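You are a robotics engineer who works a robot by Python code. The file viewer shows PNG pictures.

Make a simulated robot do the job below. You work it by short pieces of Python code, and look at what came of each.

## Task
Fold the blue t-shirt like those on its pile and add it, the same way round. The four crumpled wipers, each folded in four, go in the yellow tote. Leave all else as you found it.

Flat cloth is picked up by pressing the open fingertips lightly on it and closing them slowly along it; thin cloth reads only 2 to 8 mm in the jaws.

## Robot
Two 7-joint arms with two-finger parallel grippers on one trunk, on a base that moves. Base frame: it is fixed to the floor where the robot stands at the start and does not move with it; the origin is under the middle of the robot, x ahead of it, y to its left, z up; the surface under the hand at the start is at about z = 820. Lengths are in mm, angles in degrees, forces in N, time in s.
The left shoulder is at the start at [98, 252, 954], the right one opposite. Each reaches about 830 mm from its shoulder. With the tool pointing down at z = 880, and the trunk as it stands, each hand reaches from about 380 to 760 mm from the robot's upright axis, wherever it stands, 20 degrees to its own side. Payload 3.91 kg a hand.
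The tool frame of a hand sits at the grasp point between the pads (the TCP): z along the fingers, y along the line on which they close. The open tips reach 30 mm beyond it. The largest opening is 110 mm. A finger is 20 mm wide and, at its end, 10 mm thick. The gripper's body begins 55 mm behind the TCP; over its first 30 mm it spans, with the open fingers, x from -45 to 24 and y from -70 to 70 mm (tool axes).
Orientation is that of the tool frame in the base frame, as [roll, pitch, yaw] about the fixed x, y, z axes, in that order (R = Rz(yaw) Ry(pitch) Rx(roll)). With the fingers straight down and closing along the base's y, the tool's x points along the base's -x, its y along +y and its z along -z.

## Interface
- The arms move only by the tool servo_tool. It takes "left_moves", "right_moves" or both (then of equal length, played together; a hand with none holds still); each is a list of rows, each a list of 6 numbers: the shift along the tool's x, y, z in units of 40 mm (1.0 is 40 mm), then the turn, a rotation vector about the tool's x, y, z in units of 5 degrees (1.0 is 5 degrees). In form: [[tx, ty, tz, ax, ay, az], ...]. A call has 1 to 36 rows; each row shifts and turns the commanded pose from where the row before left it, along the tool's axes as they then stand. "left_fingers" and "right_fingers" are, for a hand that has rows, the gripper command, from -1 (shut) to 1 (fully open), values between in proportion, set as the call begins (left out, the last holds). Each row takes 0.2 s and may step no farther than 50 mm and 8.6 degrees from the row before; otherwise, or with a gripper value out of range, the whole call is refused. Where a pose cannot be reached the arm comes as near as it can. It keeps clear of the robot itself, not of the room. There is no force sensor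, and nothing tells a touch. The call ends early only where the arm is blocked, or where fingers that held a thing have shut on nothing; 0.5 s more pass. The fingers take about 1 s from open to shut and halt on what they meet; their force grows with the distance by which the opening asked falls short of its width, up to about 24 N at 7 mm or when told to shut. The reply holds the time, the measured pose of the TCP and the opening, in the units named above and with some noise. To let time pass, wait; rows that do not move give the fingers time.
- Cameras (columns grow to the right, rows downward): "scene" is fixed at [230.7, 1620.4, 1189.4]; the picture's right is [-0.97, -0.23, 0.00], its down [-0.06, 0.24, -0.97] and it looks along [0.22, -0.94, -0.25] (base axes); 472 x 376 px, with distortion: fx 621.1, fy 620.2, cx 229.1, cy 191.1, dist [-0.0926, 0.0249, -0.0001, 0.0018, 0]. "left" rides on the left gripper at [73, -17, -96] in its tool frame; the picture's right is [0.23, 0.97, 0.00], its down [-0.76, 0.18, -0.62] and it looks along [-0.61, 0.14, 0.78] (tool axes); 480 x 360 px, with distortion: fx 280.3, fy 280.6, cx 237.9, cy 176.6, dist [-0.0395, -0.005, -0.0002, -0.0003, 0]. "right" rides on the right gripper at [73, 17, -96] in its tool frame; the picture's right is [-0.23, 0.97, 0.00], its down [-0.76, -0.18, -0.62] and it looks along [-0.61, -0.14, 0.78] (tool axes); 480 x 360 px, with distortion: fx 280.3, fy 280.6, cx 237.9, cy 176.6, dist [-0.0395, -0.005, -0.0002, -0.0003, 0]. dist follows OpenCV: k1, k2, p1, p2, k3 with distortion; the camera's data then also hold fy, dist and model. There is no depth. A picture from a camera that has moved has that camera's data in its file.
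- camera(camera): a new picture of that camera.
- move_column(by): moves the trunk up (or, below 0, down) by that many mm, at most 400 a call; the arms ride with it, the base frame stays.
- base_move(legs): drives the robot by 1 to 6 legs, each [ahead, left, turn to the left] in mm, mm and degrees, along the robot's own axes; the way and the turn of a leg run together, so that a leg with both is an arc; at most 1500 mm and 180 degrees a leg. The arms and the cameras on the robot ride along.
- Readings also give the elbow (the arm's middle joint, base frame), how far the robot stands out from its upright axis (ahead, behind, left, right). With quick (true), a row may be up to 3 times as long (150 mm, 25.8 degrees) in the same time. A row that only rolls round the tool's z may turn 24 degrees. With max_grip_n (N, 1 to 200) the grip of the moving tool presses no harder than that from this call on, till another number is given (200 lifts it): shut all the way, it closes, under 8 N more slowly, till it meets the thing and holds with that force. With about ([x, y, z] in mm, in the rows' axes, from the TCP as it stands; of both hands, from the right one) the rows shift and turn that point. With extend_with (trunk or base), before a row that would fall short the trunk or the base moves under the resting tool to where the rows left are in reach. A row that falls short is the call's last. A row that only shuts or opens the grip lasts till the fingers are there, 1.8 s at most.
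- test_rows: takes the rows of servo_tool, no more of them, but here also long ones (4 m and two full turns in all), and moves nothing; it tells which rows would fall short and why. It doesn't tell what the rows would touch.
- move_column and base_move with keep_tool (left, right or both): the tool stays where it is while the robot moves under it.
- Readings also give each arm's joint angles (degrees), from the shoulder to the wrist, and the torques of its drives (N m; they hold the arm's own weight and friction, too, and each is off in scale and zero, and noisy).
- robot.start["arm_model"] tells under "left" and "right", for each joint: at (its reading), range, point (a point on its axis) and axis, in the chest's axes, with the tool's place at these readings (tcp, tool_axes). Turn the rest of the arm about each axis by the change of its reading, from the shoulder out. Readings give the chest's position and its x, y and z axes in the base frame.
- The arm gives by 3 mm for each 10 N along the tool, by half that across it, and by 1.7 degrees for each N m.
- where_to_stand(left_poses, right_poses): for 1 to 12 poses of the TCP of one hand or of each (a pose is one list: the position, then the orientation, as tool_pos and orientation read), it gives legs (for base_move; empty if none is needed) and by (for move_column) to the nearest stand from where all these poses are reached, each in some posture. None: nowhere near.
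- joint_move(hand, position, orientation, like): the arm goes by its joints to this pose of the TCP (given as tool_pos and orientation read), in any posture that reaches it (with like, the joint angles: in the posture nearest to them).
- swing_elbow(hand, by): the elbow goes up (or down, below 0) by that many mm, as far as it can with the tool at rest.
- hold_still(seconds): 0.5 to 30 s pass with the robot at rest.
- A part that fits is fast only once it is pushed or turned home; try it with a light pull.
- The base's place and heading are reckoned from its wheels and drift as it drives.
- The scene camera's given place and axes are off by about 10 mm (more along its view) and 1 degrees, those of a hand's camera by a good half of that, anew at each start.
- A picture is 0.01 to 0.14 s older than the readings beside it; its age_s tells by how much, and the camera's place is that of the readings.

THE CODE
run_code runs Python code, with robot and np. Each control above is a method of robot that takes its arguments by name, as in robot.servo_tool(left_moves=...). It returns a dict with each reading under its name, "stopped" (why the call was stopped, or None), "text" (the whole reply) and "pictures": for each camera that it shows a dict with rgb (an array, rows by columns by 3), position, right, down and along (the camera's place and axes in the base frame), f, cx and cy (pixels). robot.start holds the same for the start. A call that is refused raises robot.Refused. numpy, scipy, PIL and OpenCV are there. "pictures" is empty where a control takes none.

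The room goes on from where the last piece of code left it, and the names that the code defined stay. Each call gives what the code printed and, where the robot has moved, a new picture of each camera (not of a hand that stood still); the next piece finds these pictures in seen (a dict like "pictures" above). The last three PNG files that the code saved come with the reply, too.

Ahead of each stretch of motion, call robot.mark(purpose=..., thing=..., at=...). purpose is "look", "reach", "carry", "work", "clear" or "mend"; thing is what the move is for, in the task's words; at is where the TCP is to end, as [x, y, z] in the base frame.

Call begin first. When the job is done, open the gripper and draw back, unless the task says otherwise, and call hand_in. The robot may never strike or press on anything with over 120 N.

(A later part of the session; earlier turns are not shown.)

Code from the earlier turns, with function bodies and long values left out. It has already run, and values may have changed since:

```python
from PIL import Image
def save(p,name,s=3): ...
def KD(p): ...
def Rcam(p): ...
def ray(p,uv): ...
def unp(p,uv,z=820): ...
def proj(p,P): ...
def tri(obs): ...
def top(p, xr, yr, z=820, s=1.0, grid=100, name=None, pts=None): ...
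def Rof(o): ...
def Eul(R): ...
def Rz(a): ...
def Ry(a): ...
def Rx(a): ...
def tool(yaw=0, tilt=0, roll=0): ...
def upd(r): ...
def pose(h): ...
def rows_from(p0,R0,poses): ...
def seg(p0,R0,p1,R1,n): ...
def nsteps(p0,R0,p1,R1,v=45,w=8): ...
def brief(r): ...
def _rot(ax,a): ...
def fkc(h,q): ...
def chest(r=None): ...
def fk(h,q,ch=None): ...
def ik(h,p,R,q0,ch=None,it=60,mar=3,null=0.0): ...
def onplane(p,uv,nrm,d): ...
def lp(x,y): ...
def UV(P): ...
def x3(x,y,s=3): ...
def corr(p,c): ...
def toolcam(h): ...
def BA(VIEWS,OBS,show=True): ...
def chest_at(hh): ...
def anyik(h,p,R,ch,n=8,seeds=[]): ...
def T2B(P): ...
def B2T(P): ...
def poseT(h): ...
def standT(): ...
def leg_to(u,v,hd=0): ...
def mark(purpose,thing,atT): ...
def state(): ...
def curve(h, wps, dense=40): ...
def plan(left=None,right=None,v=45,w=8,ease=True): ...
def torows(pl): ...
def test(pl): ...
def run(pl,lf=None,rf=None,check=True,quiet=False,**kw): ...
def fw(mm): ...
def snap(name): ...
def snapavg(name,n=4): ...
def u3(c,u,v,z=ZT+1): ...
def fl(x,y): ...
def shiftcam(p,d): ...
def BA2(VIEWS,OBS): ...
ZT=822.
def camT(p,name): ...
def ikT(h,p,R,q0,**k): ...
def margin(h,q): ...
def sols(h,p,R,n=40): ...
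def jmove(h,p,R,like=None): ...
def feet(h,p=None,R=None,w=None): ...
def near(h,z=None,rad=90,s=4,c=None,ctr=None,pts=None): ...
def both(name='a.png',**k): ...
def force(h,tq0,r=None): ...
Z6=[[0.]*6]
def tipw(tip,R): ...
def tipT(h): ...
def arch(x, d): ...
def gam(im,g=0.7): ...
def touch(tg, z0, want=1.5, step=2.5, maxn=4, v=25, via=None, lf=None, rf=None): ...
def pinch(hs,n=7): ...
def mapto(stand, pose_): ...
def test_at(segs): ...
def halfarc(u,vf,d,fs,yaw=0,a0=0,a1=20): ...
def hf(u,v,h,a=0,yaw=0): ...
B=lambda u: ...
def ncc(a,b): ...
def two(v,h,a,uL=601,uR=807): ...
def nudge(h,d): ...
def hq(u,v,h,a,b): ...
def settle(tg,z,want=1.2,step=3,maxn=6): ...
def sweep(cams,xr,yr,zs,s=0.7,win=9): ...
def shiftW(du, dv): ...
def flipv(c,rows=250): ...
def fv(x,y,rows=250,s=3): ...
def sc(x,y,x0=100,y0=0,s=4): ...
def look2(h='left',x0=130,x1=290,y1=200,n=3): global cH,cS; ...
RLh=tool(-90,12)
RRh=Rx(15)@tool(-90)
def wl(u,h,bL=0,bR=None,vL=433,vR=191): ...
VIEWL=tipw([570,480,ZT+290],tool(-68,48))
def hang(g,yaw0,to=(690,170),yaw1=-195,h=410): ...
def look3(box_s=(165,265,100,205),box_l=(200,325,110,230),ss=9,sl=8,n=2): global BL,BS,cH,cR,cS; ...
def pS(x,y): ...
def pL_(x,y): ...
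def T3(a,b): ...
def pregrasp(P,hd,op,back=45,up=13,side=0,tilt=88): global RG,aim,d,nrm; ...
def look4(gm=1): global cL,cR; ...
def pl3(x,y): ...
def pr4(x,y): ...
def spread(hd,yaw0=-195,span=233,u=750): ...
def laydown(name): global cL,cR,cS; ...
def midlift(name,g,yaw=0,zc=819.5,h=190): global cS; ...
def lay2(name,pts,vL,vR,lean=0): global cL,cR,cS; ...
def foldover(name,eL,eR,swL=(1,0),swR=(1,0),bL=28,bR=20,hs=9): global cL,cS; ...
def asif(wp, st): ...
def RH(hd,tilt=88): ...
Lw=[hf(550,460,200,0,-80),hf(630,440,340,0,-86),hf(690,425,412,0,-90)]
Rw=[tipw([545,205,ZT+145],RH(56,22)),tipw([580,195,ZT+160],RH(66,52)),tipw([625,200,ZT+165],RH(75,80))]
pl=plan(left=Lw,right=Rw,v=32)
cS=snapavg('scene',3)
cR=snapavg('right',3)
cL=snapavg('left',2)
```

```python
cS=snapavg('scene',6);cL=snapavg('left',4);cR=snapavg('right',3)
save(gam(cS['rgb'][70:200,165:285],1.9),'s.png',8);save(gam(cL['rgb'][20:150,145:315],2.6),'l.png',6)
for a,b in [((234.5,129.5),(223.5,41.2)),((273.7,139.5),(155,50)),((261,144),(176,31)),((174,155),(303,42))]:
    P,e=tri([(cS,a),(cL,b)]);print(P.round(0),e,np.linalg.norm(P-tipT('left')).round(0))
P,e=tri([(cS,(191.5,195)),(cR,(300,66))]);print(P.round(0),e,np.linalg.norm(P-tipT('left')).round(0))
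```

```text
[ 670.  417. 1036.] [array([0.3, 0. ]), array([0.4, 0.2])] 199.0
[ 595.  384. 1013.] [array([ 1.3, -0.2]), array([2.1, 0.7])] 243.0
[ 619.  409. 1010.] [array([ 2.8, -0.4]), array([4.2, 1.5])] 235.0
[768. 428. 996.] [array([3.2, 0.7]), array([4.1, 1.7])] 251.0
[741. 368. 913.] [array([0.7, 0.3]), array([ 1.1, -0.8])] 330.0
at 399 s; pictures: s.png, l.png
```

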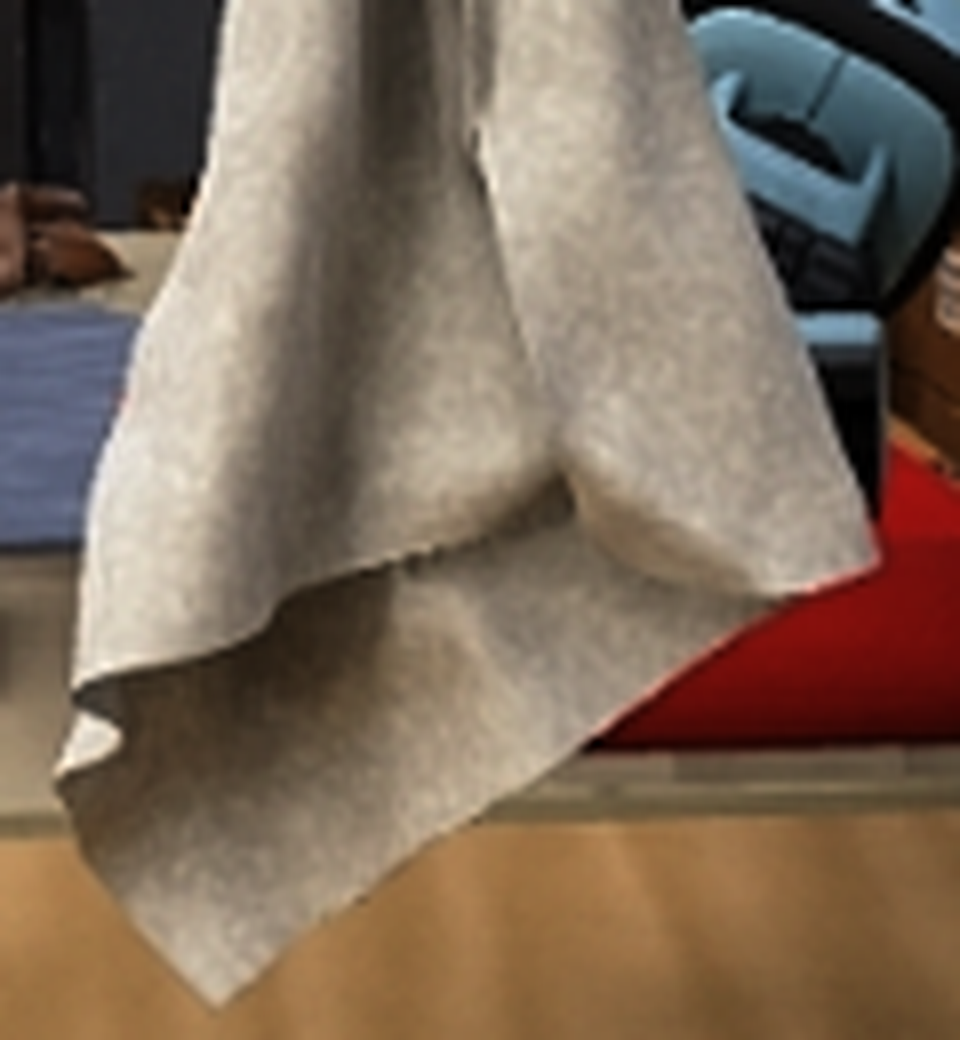

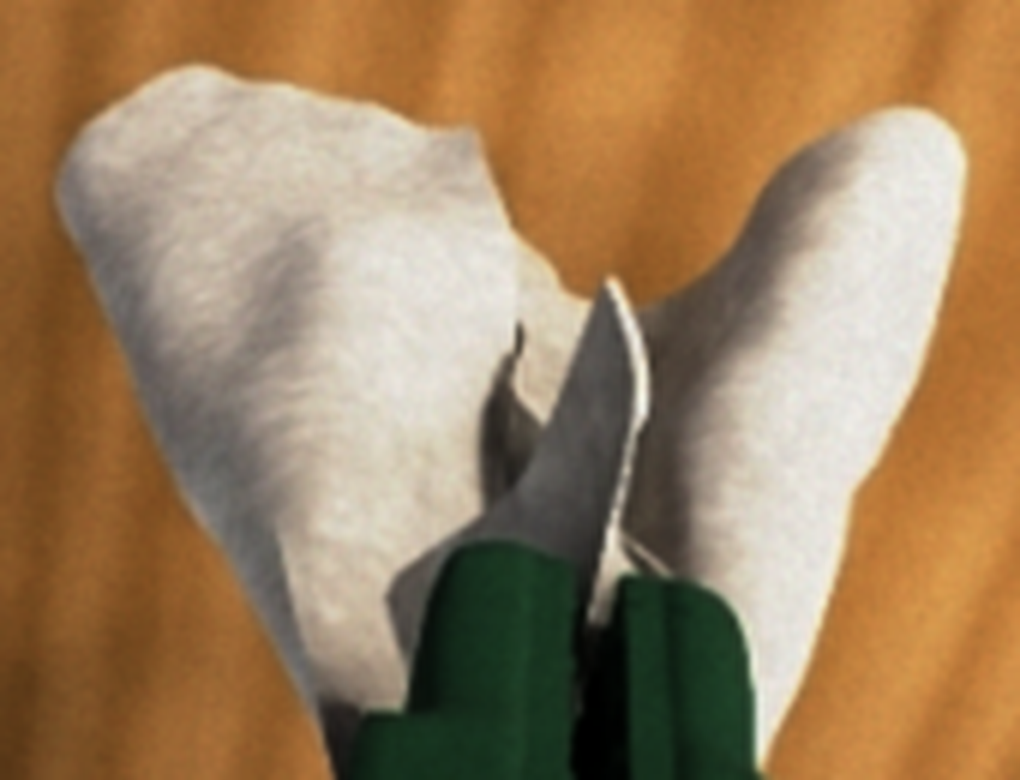

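```python
mark('mend','white wiper',[690,425,1264])
pl=plan(right=[tipw([620,195,ZT+200],RH(72,94))],v=8,w=2.0,ease=False)
rw=torows(pl);n=len(rw['right_moves']);print(n)
Lm=[[0,0,0,0,0,-150/5/n]]*n
print(robot.test_rows(left_moves=Lm,**rw)['text'])
upd(robot.servo_tool(left_moves=Lm,**rw))
upd(robot.hold_still(seconds=2.5));state()
cS=snapavg('scene',3);cR=snapavg('right',3);cL=snapavg('left',3)
save(gam(cS['rgb'][:230,150:300],1.4),'s.png',4);save(gam(cR['rgb'][:200,100:400],1.3),'r.png',4);save(gam(cL['rgb'][:180,120:360],2.2),'l.png',4)
```

```text
8
every row is in reach
t 403.6 stopped None stand [182.3 247.2  -0.5] chest z 1248.5
  left [ 689.1  423.6 1263.9] zdir [ 0.  0. -1.] ydir [-0.86  0.5  -0.  ] w 2.4 q [144, 24, -123, 78, 130, -88, 102] elb [ 444.  611. 1446.]
  right [ 610.4  166.6 1019.4] zdir [0.31 0.95 0.07] ydir [ 0.95 -0.31  0.  ] w 59.7 q [76, 51, -101, 108, -135, -29, 17] elb [ 400. -248. 1139.]
at 404 s; pictures: scene, right, left, s.png, r.png, l.png
```

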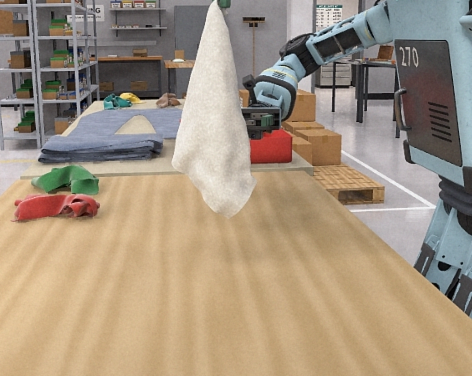

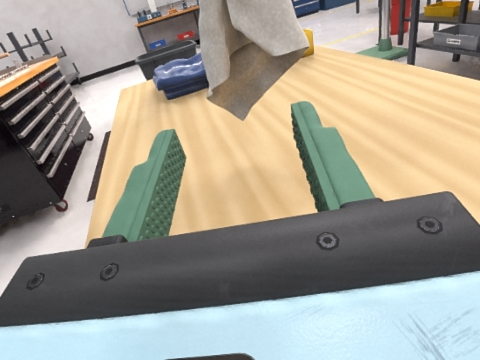

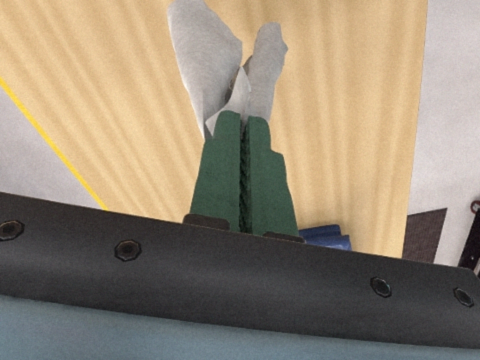

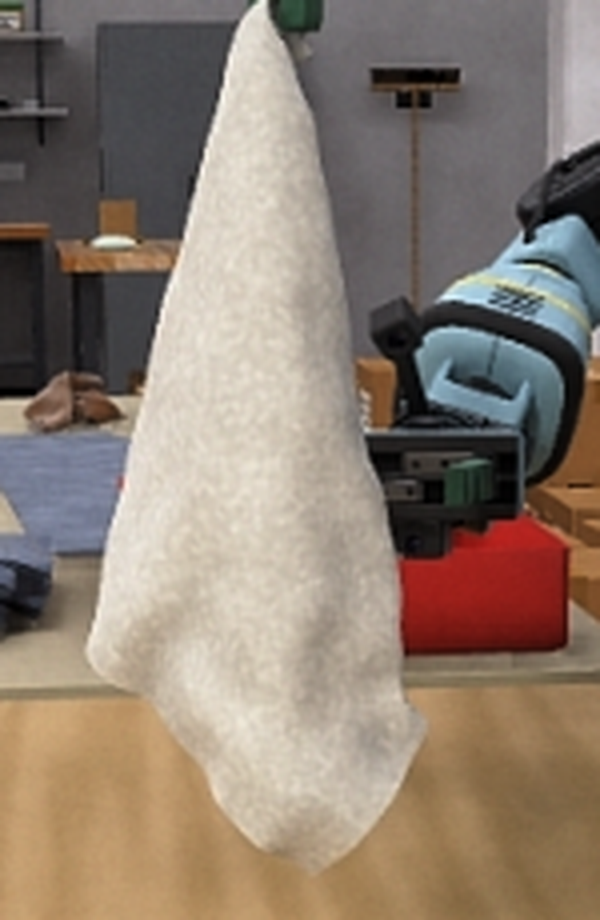

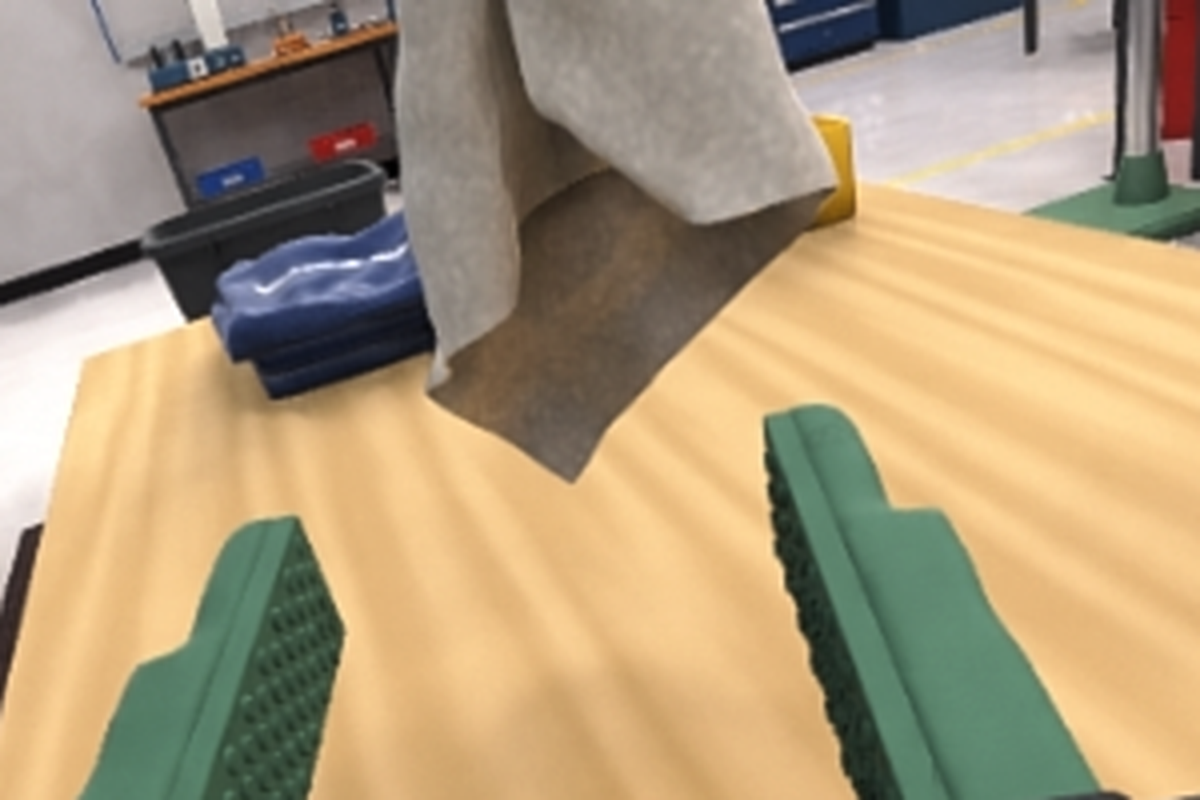

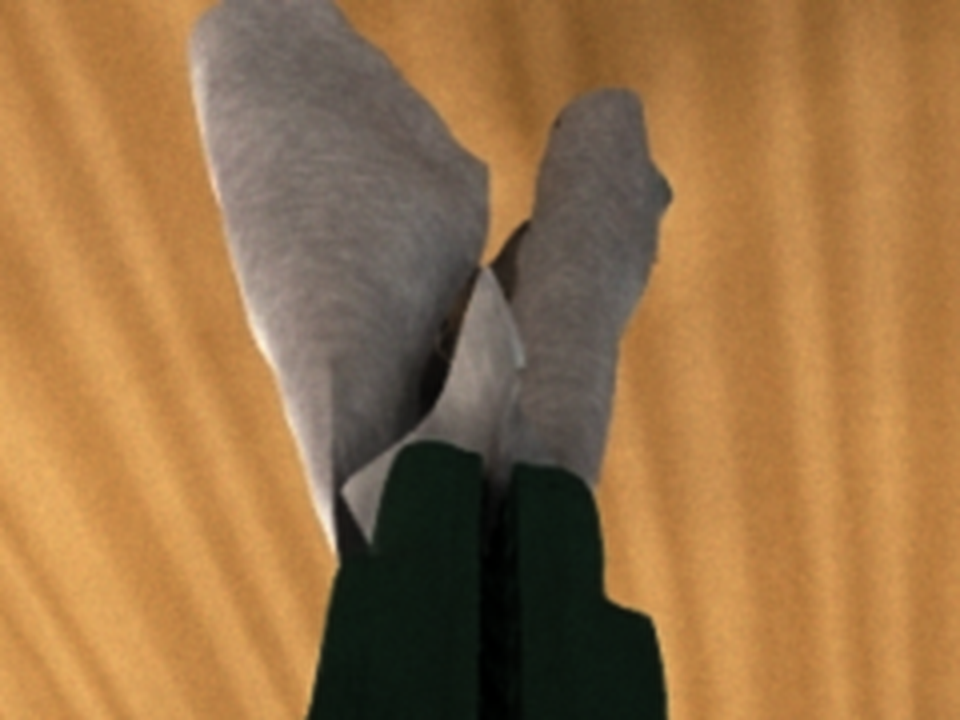

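```python
cR=snapavg('right',6);cL=snapavg('left',4)
save(gam(cR['rgb'][:130,190:320],1.3),'r.png',8)
pr=lambda x,y:(100+x/4-.5,y/4-.5);pl_=lambda x,y:(120+x/4-.5,y/4-.5)
for a,b in [((537,110),(488,167)),((695,222),(335,2)),((835,187),(195,30)),((430,392),(670,195)),((515,305),(560,115))]:
    P,e=tri([(cR,pr(*a)),(cL,pl_(*b))]);print(P.round(0),e,np.linalg.norm(P-tipT('left')).round(0),((proj(cS,P)[0]-[150,0]+.5)*4).round(0))
P,e=tri([(cR,pr(573,483)),(cS,(150+315/4-.5,872/4-.5))]);print('A',P.round(0),e,np.linalg.norm(P-tipT('left')).round(0))
```

```text
[ 692.  423. 1048.] [array([-2.7,  0.7]), array([-3.2,  0.1])] 185.0 [291. 494.]
[ 720.  380. 1014.] [array([-1.6,  0.6]), array([-1.8, -0.1])] 227.0 [217. 563.]
[ 760.  374. 1013.] [array([-2.9,  1.2]), array([-3.2, -0.4])] 237.0 [124. 565.]
[642. 466. 965.] [array([-2.4,  0.4]), array([-2.7,  0.3])] 276.0 [423. 708.]
[672. 427. 995.] [array([-2.9,  0.6]), array([-3.3,  0.2])] 239.0 [341. 621.]
A [692. 487. 904.] [array([-1.6,  0.7]), array([-1.8, -0.3])] 336.0
at 404 s; pictures: r.png
```

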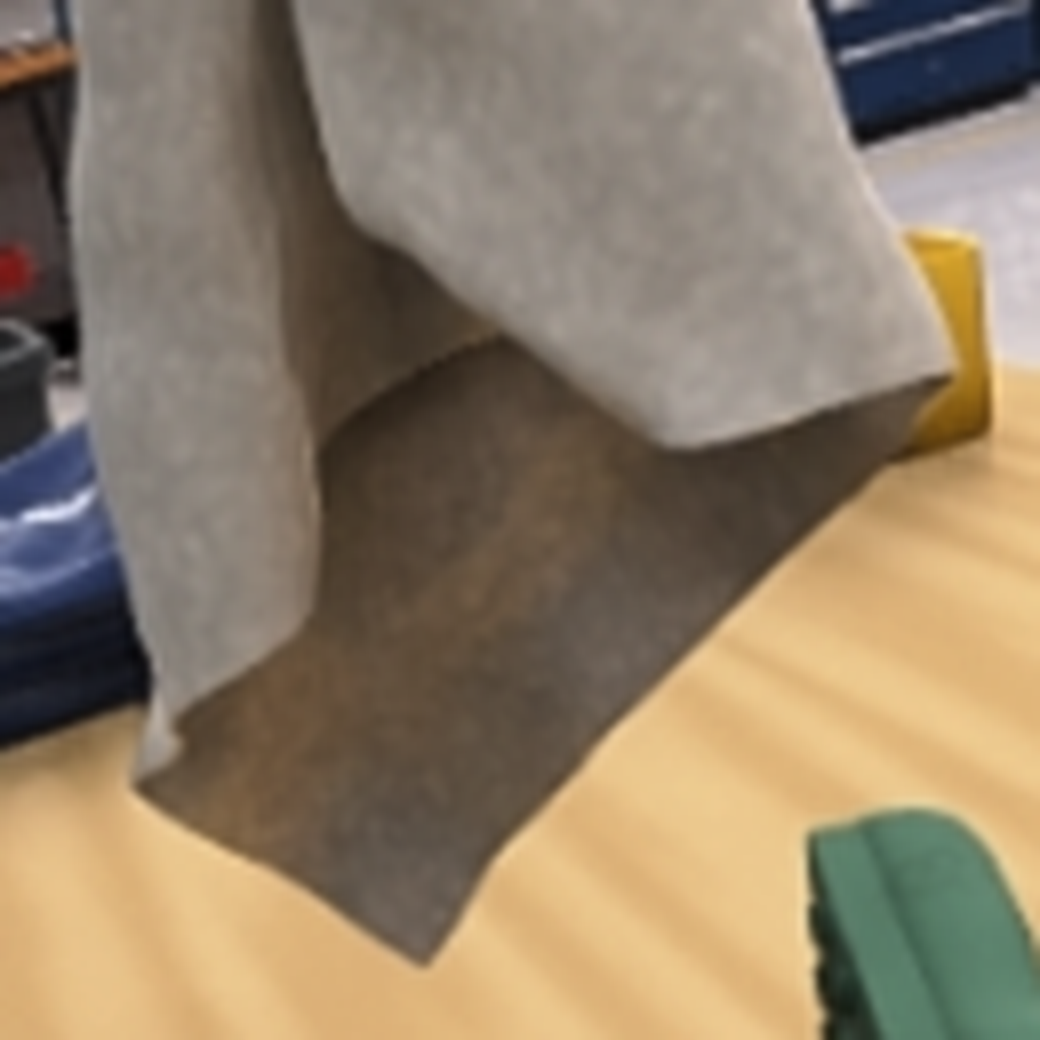

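```python
Lw=[hf(665,375,375,0,60),hf(645,325,325,0,60),hf(640,255,250,0,60),hf(635,185,165,0,60)]
Rw=[tipw([600,140,ZT+205],RH(66,75)),tipw([580,70,ZT+215],RH(55,50)),tipw([565,0,ZT+230],RH(42,22)),tipw([560,-50,ZT+240],RH(30,0))]
pl=plan(left=Lw,right=Rw,v=26)
mark('mend','white wiper',Lw[-1][0])
if run(pl,rf=fw(34)):
    state()
    cS=snapavg('scene',3);save(gam(cS['rgb'][120:270,170:320],1.5),'s.png',6)
```

```text
left err [-1.1  0.4 -0.5] 0.4; right err [ 0.2 -0.1  0.2] 0.3; rows 16
t 407.4 stopped None stand [182.3 247.2  -0.5] chest z 1250.0
  left [ 633.9  185.4 1016.5] zdir [-0.  0. -1.] ydir [-0.86  0.5   0.  ] w 2.4 q [121, -6, -125, 78, 121, -61, 130] elb [ 515.  437. 1340.]
  right [ 560.2  -50.1 1092.2] zdir [-0.  0. -1.] ydir [ 0.5  -0.87 -0.  ] w 33.6 q [136, 59, -125, 121, -77, 78, 24] elb [ 361. -278. 1343.]
at 408 s; pictures: scene, right, left, s.png
```

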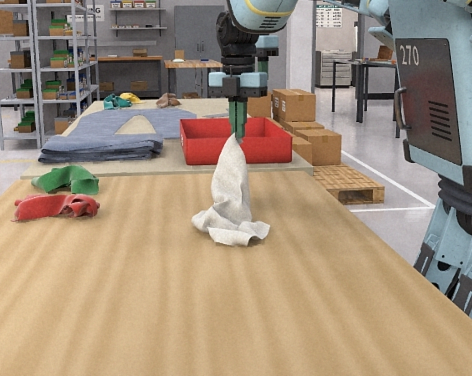

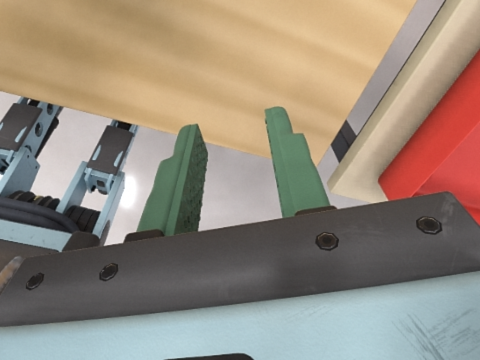

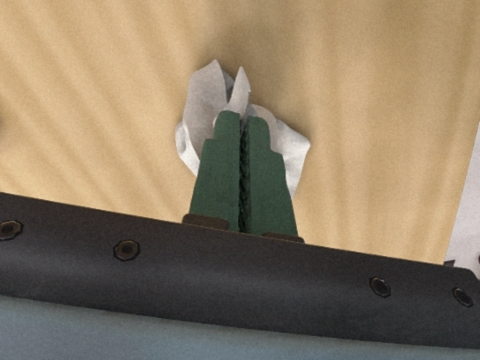

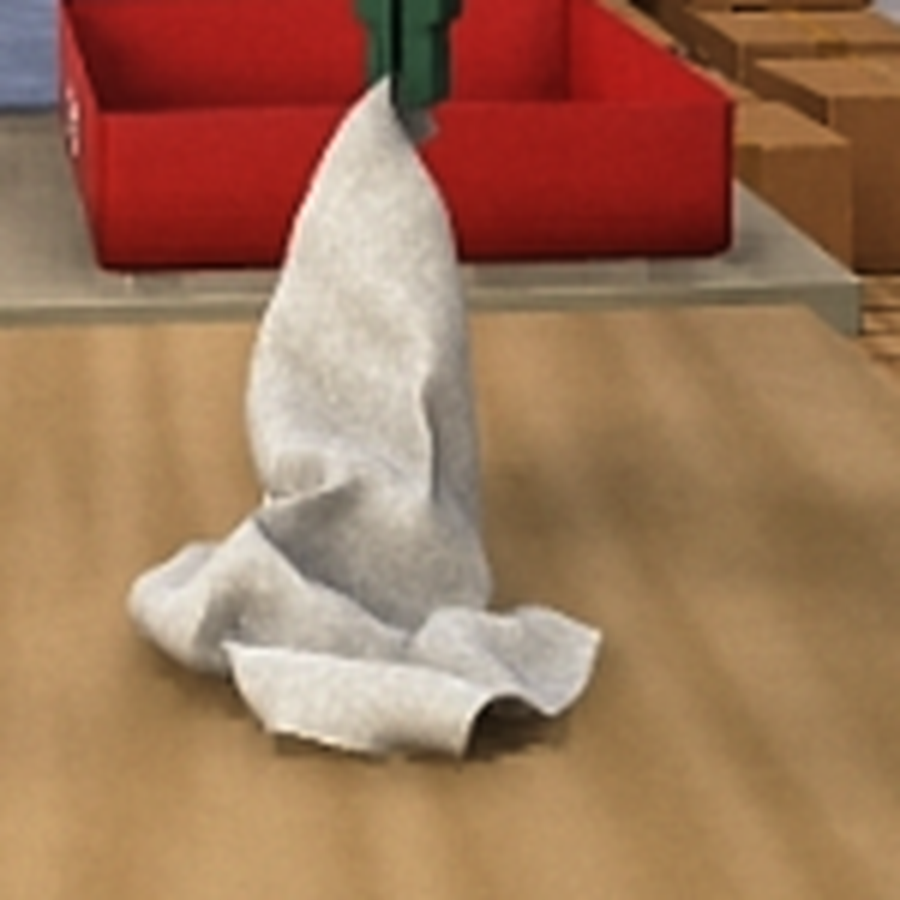

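```python
pl=plan(left=[hf(650,130,185,0,60),hf(665,55,185,0,60)],right=[tipw([548,-105,ZT+240],RH(30,0)),tipw([535,-165,ZT+240],RH(30,0))],v=18)
mark('mend','white wiper',pl['left'][-1][0])
if run(pl):
    state()
    cS=snapavg('scene',4);save(gam(cS['rgb'][120:270,160:310],1.5),'s.png',6)
```

```text
NOT RUN: left hand would fall short: row 7, 8, 9 (row 7: the arm would meet the robot's body; short by 17.0 mm and 0.0 degrees; no clear posture reaches the last pose from here; it does with the base 0.0 mm ahead and -100.0 to the left; it does with the tool turned by [-5.0, -30.0, 0.0] degrees about the base axes; with extend_with the robot looks for a place from which the rows are in reach)
at 408 s; pictures: scene
```

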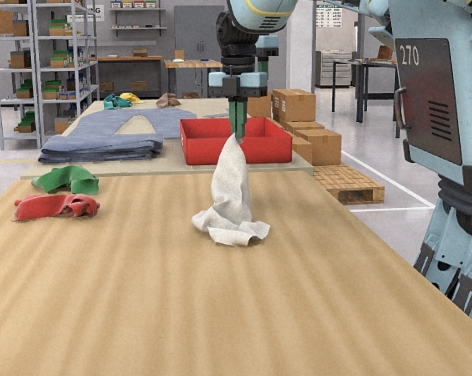

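```python
pl=plan(left=[hf(650,130,185,14,55),hf(665,55,185,32,50)],right=[tipw([548,-95,ZT+240],RH(30,0)),tipw([535,-140,ZT+240],RH(30,0))],v=18)
mark('mend','white wiper',pl['left'][-1][0])
if run(pl):
    state()
    cS=snapavg('scene',4);save(gam(cS['rgb'][120:270,160:310],1.5),'s.png',6)
```

```text
left err [ 1.1 -0.6  0.7] 0.2; right err [ 0.3 -0.5  0.5] 0.5; rows 8
t 409.8 stopped None stand [182.3 247.2  -0.5] chest z 1249.9
  left [ 666.1   70.3 1033.1] zdir [ 0.   -0.53 -0.85] ydir [-0.77  0.54 -0.34] w 2.4 q [108, -6, -111, 65, 122, -45, 110] elb [ 527.  435. 1274.]
  right [ 535.3 -140.5 1092.5] zdir [ 0.01 -0.   -1.  ] ydir [ 0.51 -0.86  0.  ] w 33.6 q [136, 76, -123, 121, -83, 87, 12] elb [ 286. -323. 1292.]
at 410 s; pictures: scene, right, left, s.png
```

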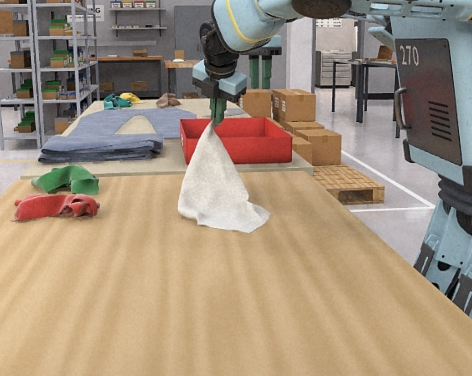

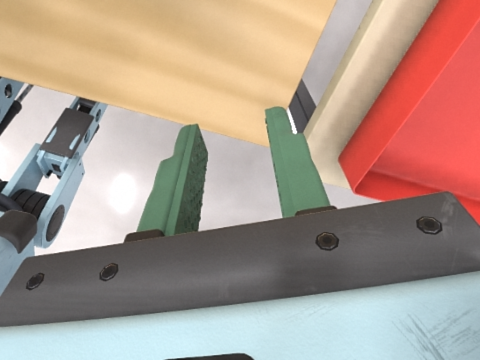

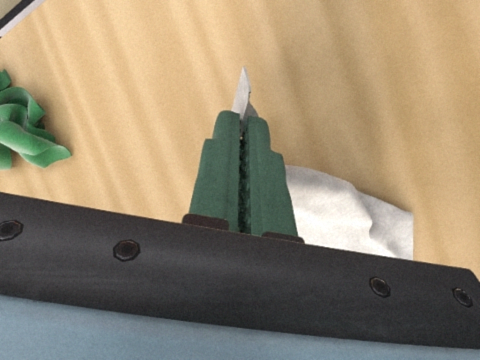

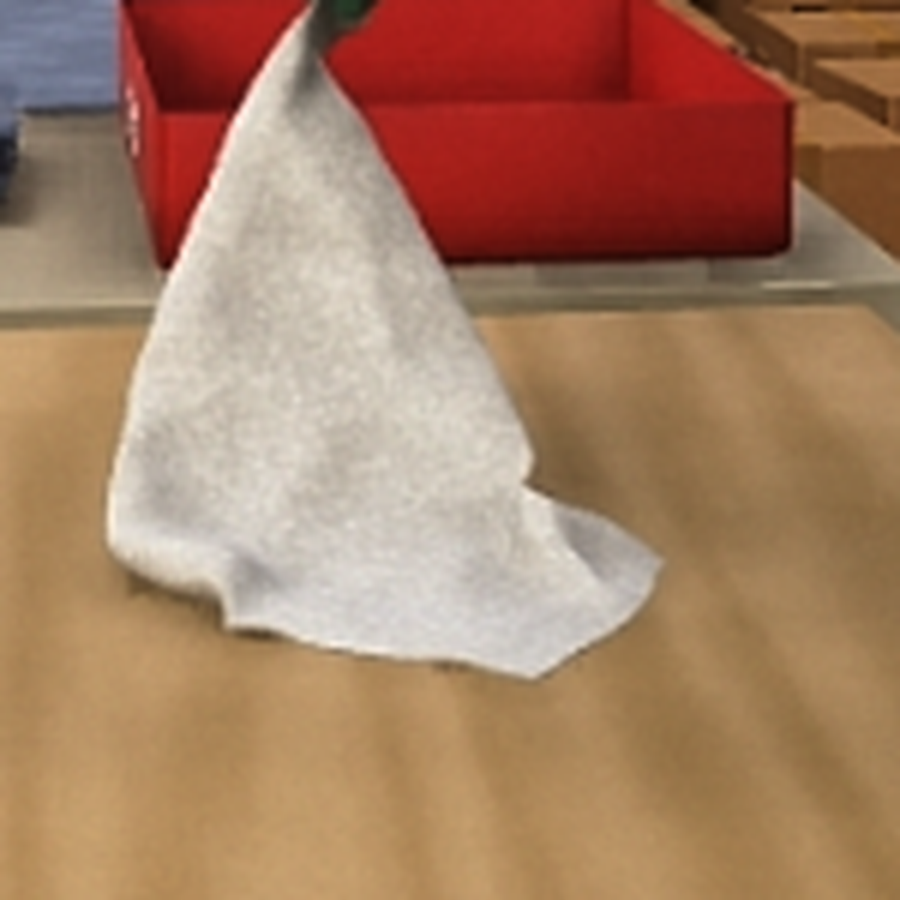

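```python
mark('mend','white wiper',[600,470,1090])
upd(robot.servo_tool(left_moves=Z6,left_fingers=fw(50)))
run(plan(left=[hf(660,150,225,15,20),hf(625,320,235,4,-25),hf(590,440,230,0,-65)],v=45,w=8.4));state()
cS=snapavg('scene',3);cL=snapavg('left',4)
save(gam(cS['rgb'][160:250,160:310],1.5),'s.png',6)
Image.fromarray(gam(top(cL,(520,820),(60,400),z=ZT+2,s=3,grid=20),1.6)).save('a.png')
```

```text
left err [-0.5  0.6 -1.3] 0.4; rows 16
t 414.4 stopped None stand [182.3 247.2  -0.5] chest z 1249.5
  left [ 589.5  440.6 1080.7] zdir [ 0.   -0.01 -1.  ] ydir [ 0.91  0.42 -0.  ] w 49.8 q [124, 44, -114, 116, 102, -76, 2] elb [ 446.  707. 1337.]
  right [ 535.2 -140.3 1091.9] zdir [ 0. -0. -1.] ydir [ 0.5  -0.86  0.  ] w 33.6 q [136, 76, -123, 121, -83, 87, 12] elb [ 286. -323. 1292.]
at 414 s; pictures: scene, left, s.png, a.png
```

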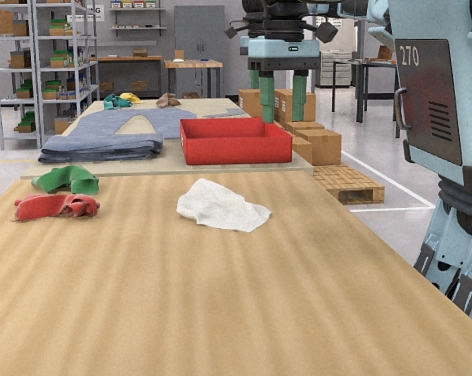

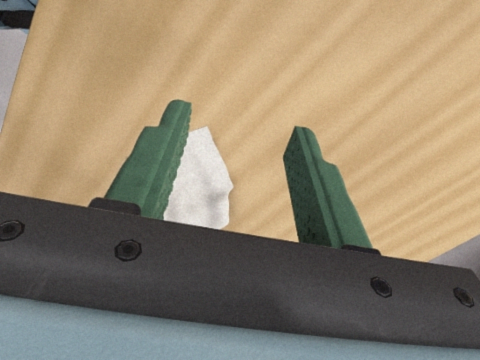

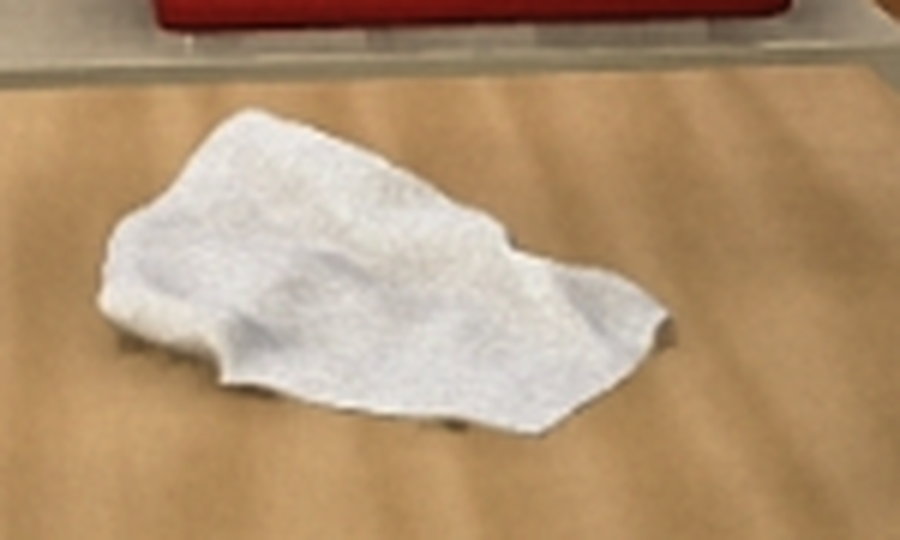

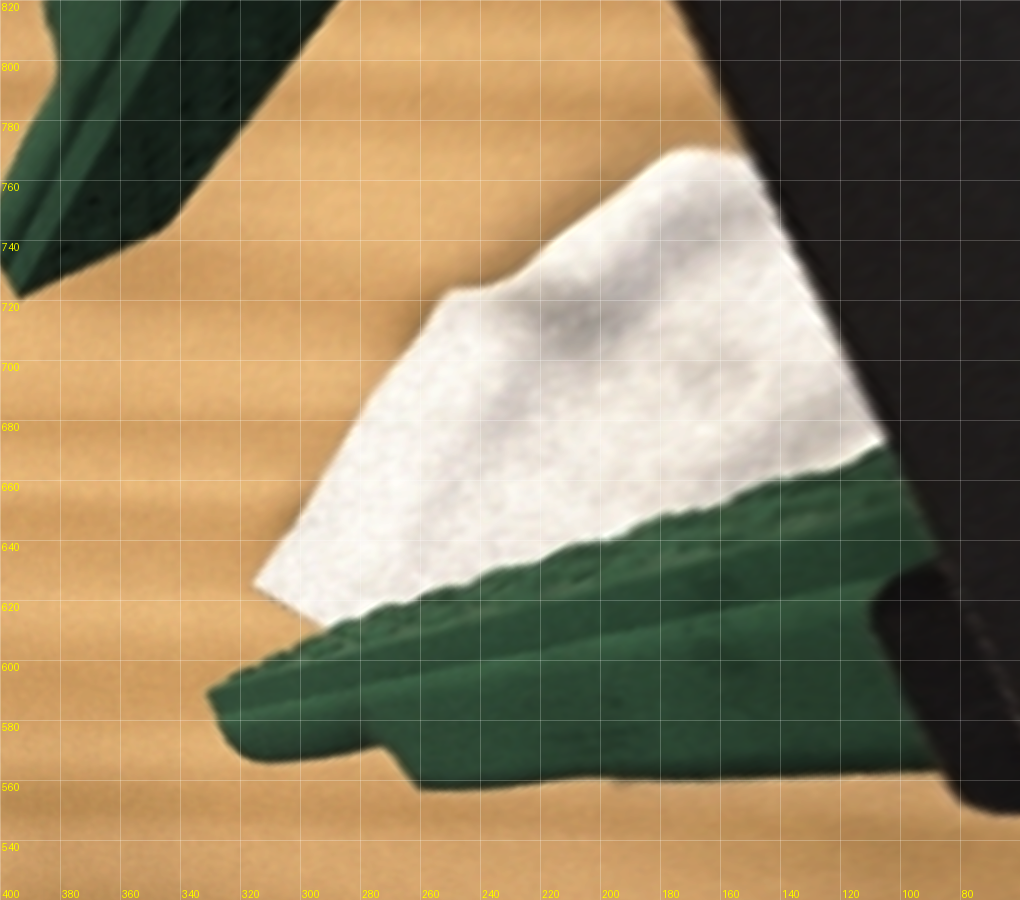

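```python
g=np.array([630.5,292.]);yaw0=-168
mark('mend','white wiper',[*g,900])
pL,RL=poseT('left');Ls=seg(pL,RL,*VIEWL,3)
pl=plan(right=[hf(570,30,215,0,-155),hf(615,225,130,0,-165),hf(*g,50,0,yaw0)],left=Ls,v=[48,45,32])
if run(pl):
    state()
    Image.fromarray(gam(near('right',rad=70,s=6),1.5)).save('a.png')
```

```text
left err [0.4 0.  1.1] 0.2; right err [-0.   0.4  0.3] 0.2; rows 13
t 417.4 stopped None stand [182.3 247.1  -0.5] chest z 1250.3
  left [ 562.1  500.7 1133.2] zdir [ 0.28 -0.69 -0.67] ydir [ 0.93  0.38 -0.  ] w 49.8 q [117, 84, -104, 128, 116, -47, -32] elb [ 270.  826. 1258.]
  right [630.5 292.4 902.3] zdir [-0. -0. -1.] ydir [ 0.21 -0.98  0.  ] w 33.6 q [100, -3, -118, 73, -82, 63, 62] elb [ 526.   36. 1228.]
at 417 s; pictures: scene, right, left, a.png
```

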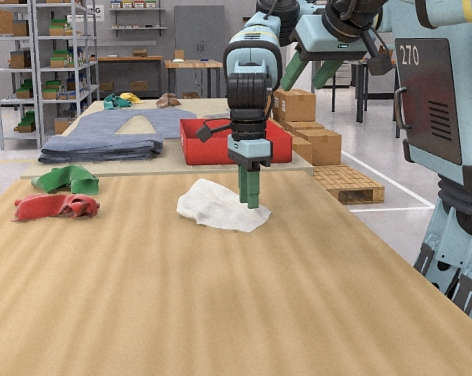

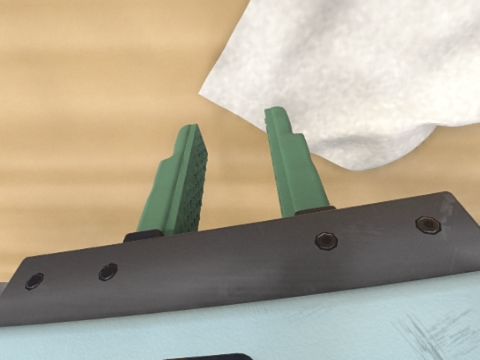

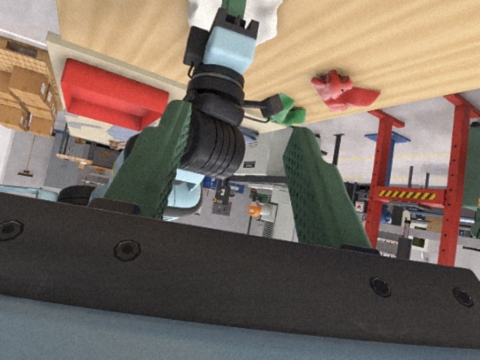

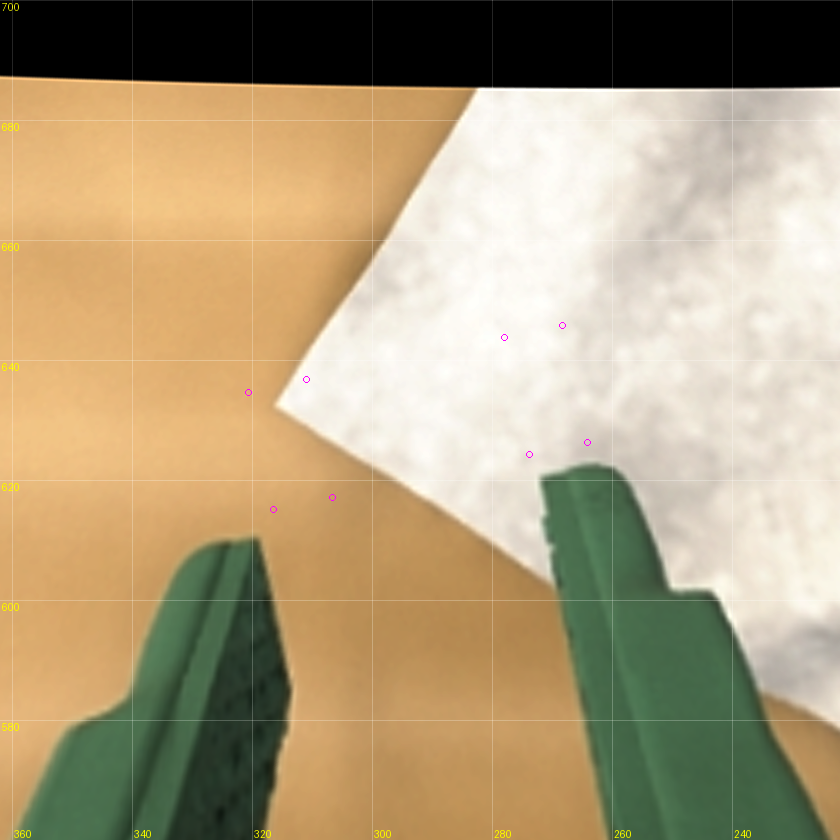

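```python
g=np.array([637.3,292.5])
mark('mend','white wiper',[*g,854])
run(plan(right=[hf(*g,16,0,yaw0)],v=25))
z=settle({'right':(g,tool(yaw0))},{'right':822.5},want=1.2)
pinch(['right']);pinch(['right'],200)
pl=hang(g,yaw0);pl.pop('left')
mark('mend','white wiper',pl['right'][-1][0])
if run(pl):
    upd(robot.hold_still(seconds=2.5));state()
    look3(box_s=(165,275,70,215),box_l=(170,350,70,240),ss=7,sl=6)
```

```text
right err [ 0.7 -0.   0.2] 0.2; rows 2
give {'right': 2.1} tip z {'right': 824.6}
pinch {'right': 0.0} None 421.5
pinch {'right': 0.0} None 421.8
right err [ 2.7 -0.7 -2.1] 0.4; rows 16
t 428.0 stopped None stand [182.3 247.2  -0.5] chest z 1250.1
  left [ 562.1  500.7 1132.8] zdir [ 0.28 -0.69 -0.67] ydir [ 0.93  0.38 -0.  ] w 49.8 q [117, 84, -104, 128, 116, -48, -32] elb [ 270.  826. 1258.]
  right [ 692.7  169.5 1259.7] zdir [-0.    0.01 -1.  ] ydir [-0.26 -0.97 -0.01] w 0.0 q [131, 13, -104, 68, -60, 95, 67] elb [ 484.  -55. 1407.]
at 428 s; pictures: scene, right, s.png, l.png
```

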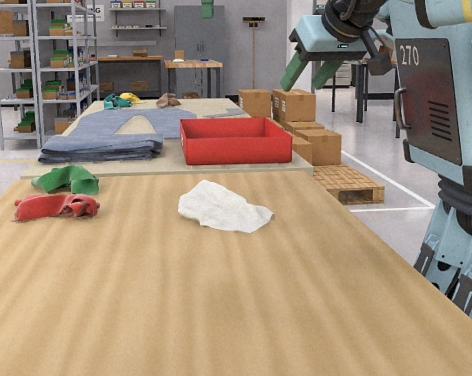

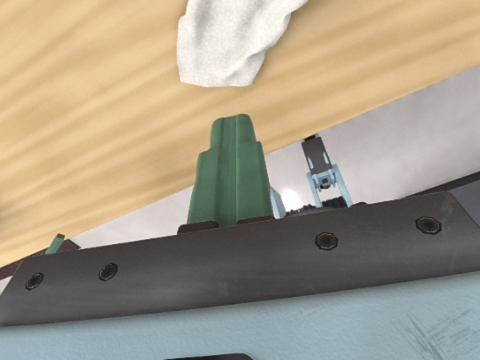

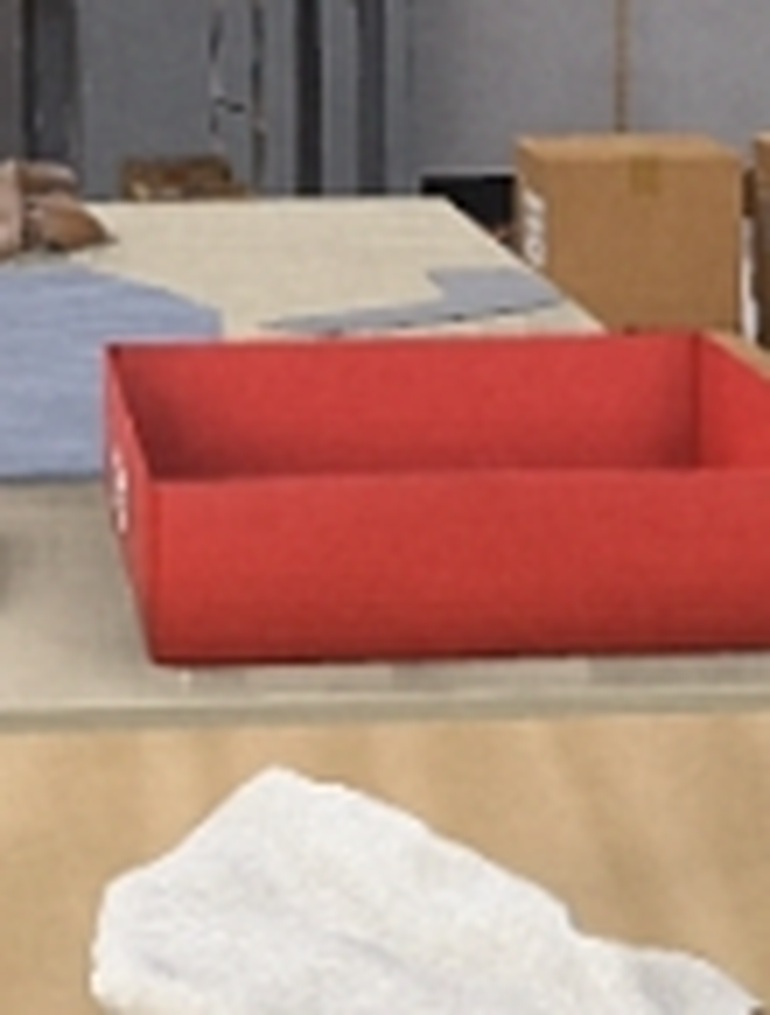

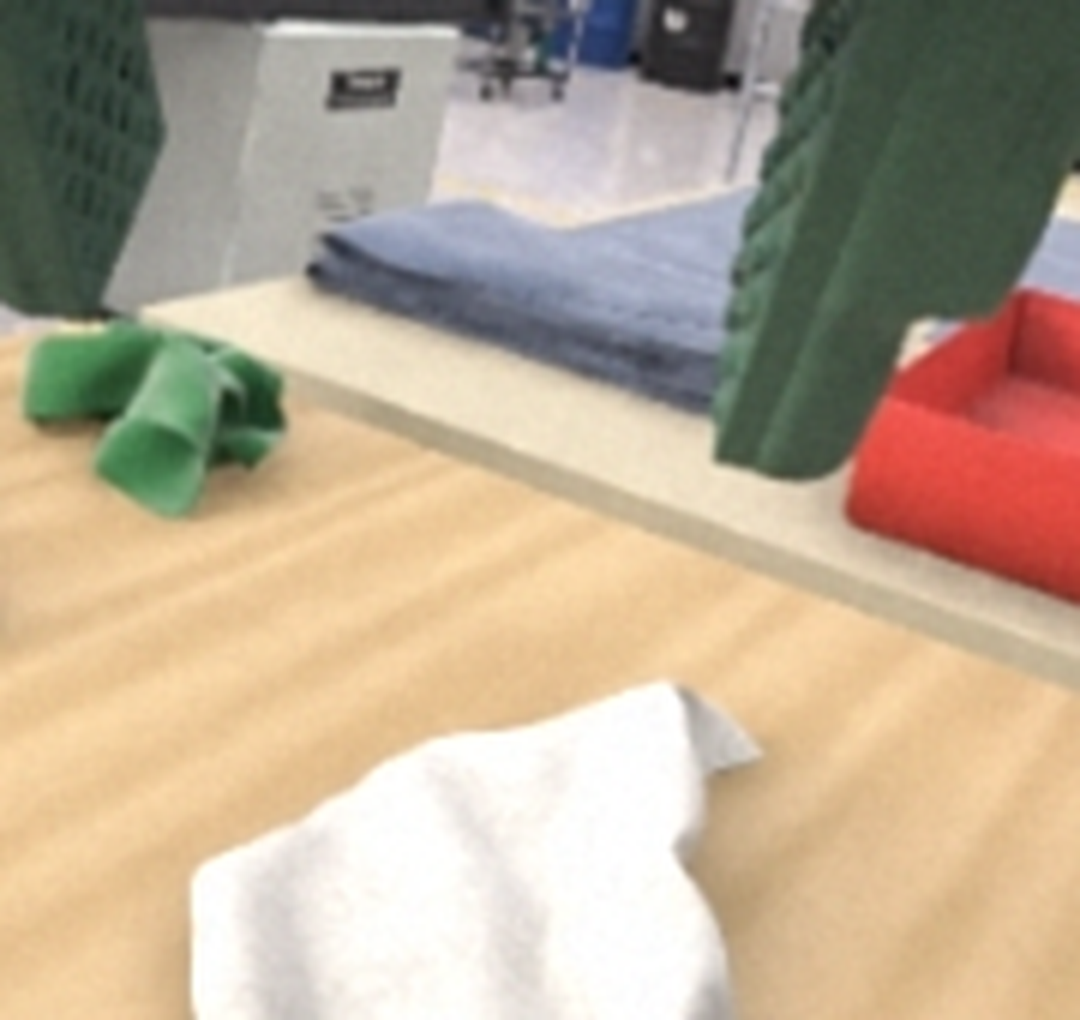

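```python
cS=snapavg('scene',4);cL=snapavg('left',4);cR=snapavg('right',4)
Image.fromarray(gam(np.hstack([top(c,(540,820),(20,380),z=ZT+2,s=2.4,grid=20) for c in(cL,cR)]),1.8)).save('a.png')
save(gam(cS['rgb'][170:250,165:290],1.8),'s.png',8)
```

```text
at 428 s; pictures: a.png, s.png
```

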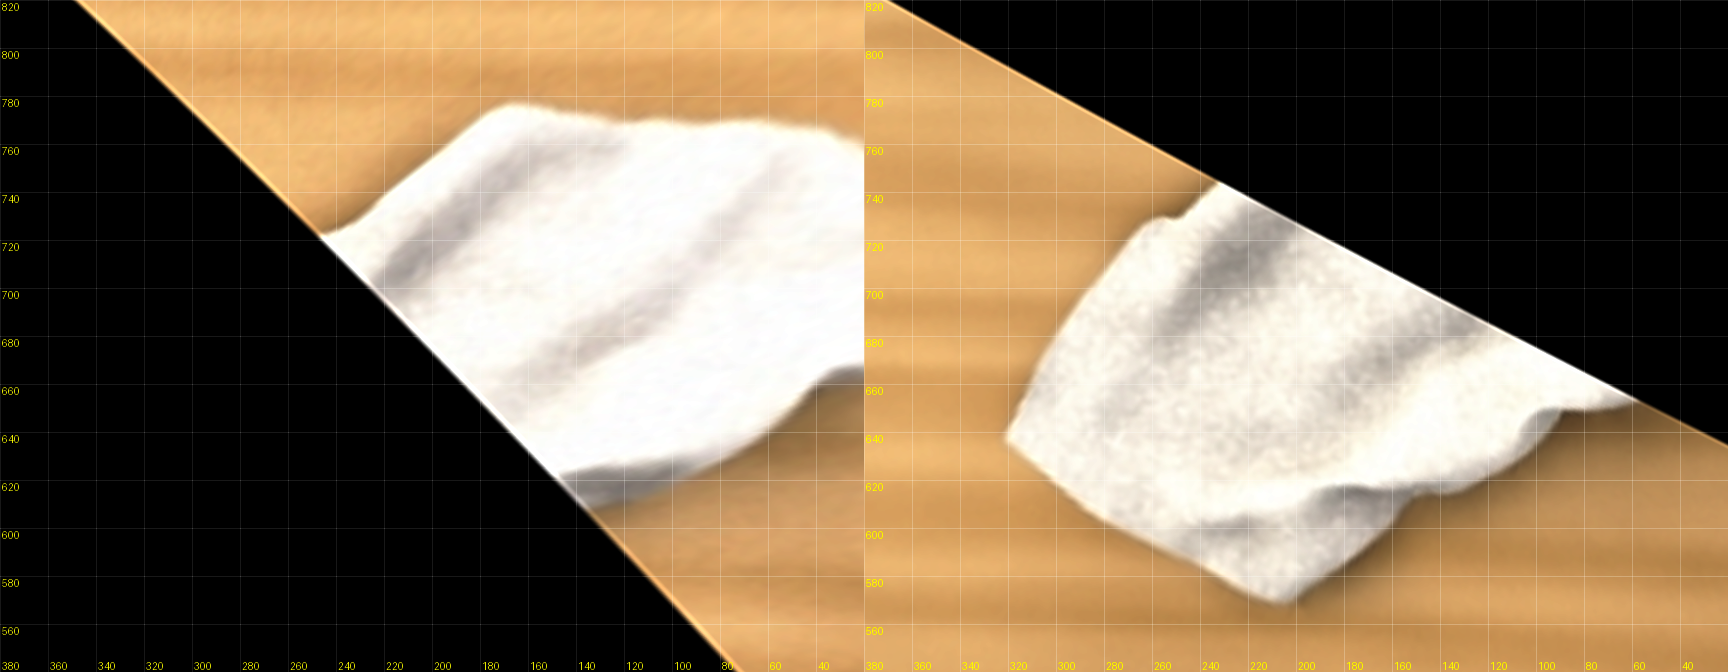

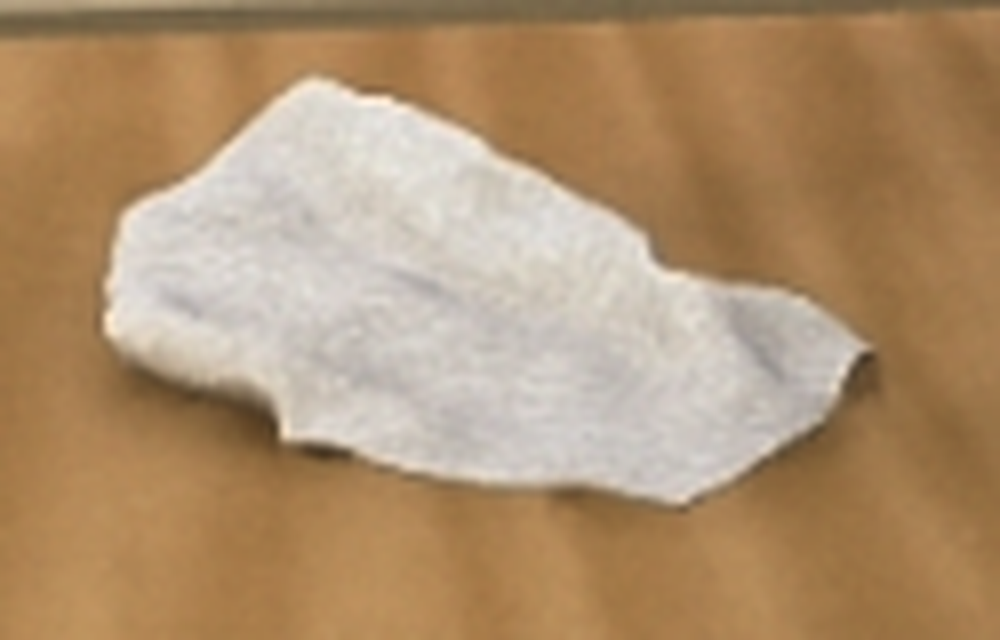

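```python
def wid(h): return robot.camera(camera='scene')[h+'_grip_width'] if False else LAST[h+'_grip_width']
g=np.array([641.,289.5]);yaw0=-170
mark('mend','white wiper',[*g,854])
run(plan(right=[hf(660,245,190,0,-180),hf(*g,50,0,yaw0)],v=[48,35]),rf=fw(40))
Image.fromarray(gam(near('right',rad=70,s=6),1.5)).save('a.png')
```

```text
right err [-1.  -2.  -0.2] 0.6; rows 11
at 431 s; pictures: scene, right, a.png
```

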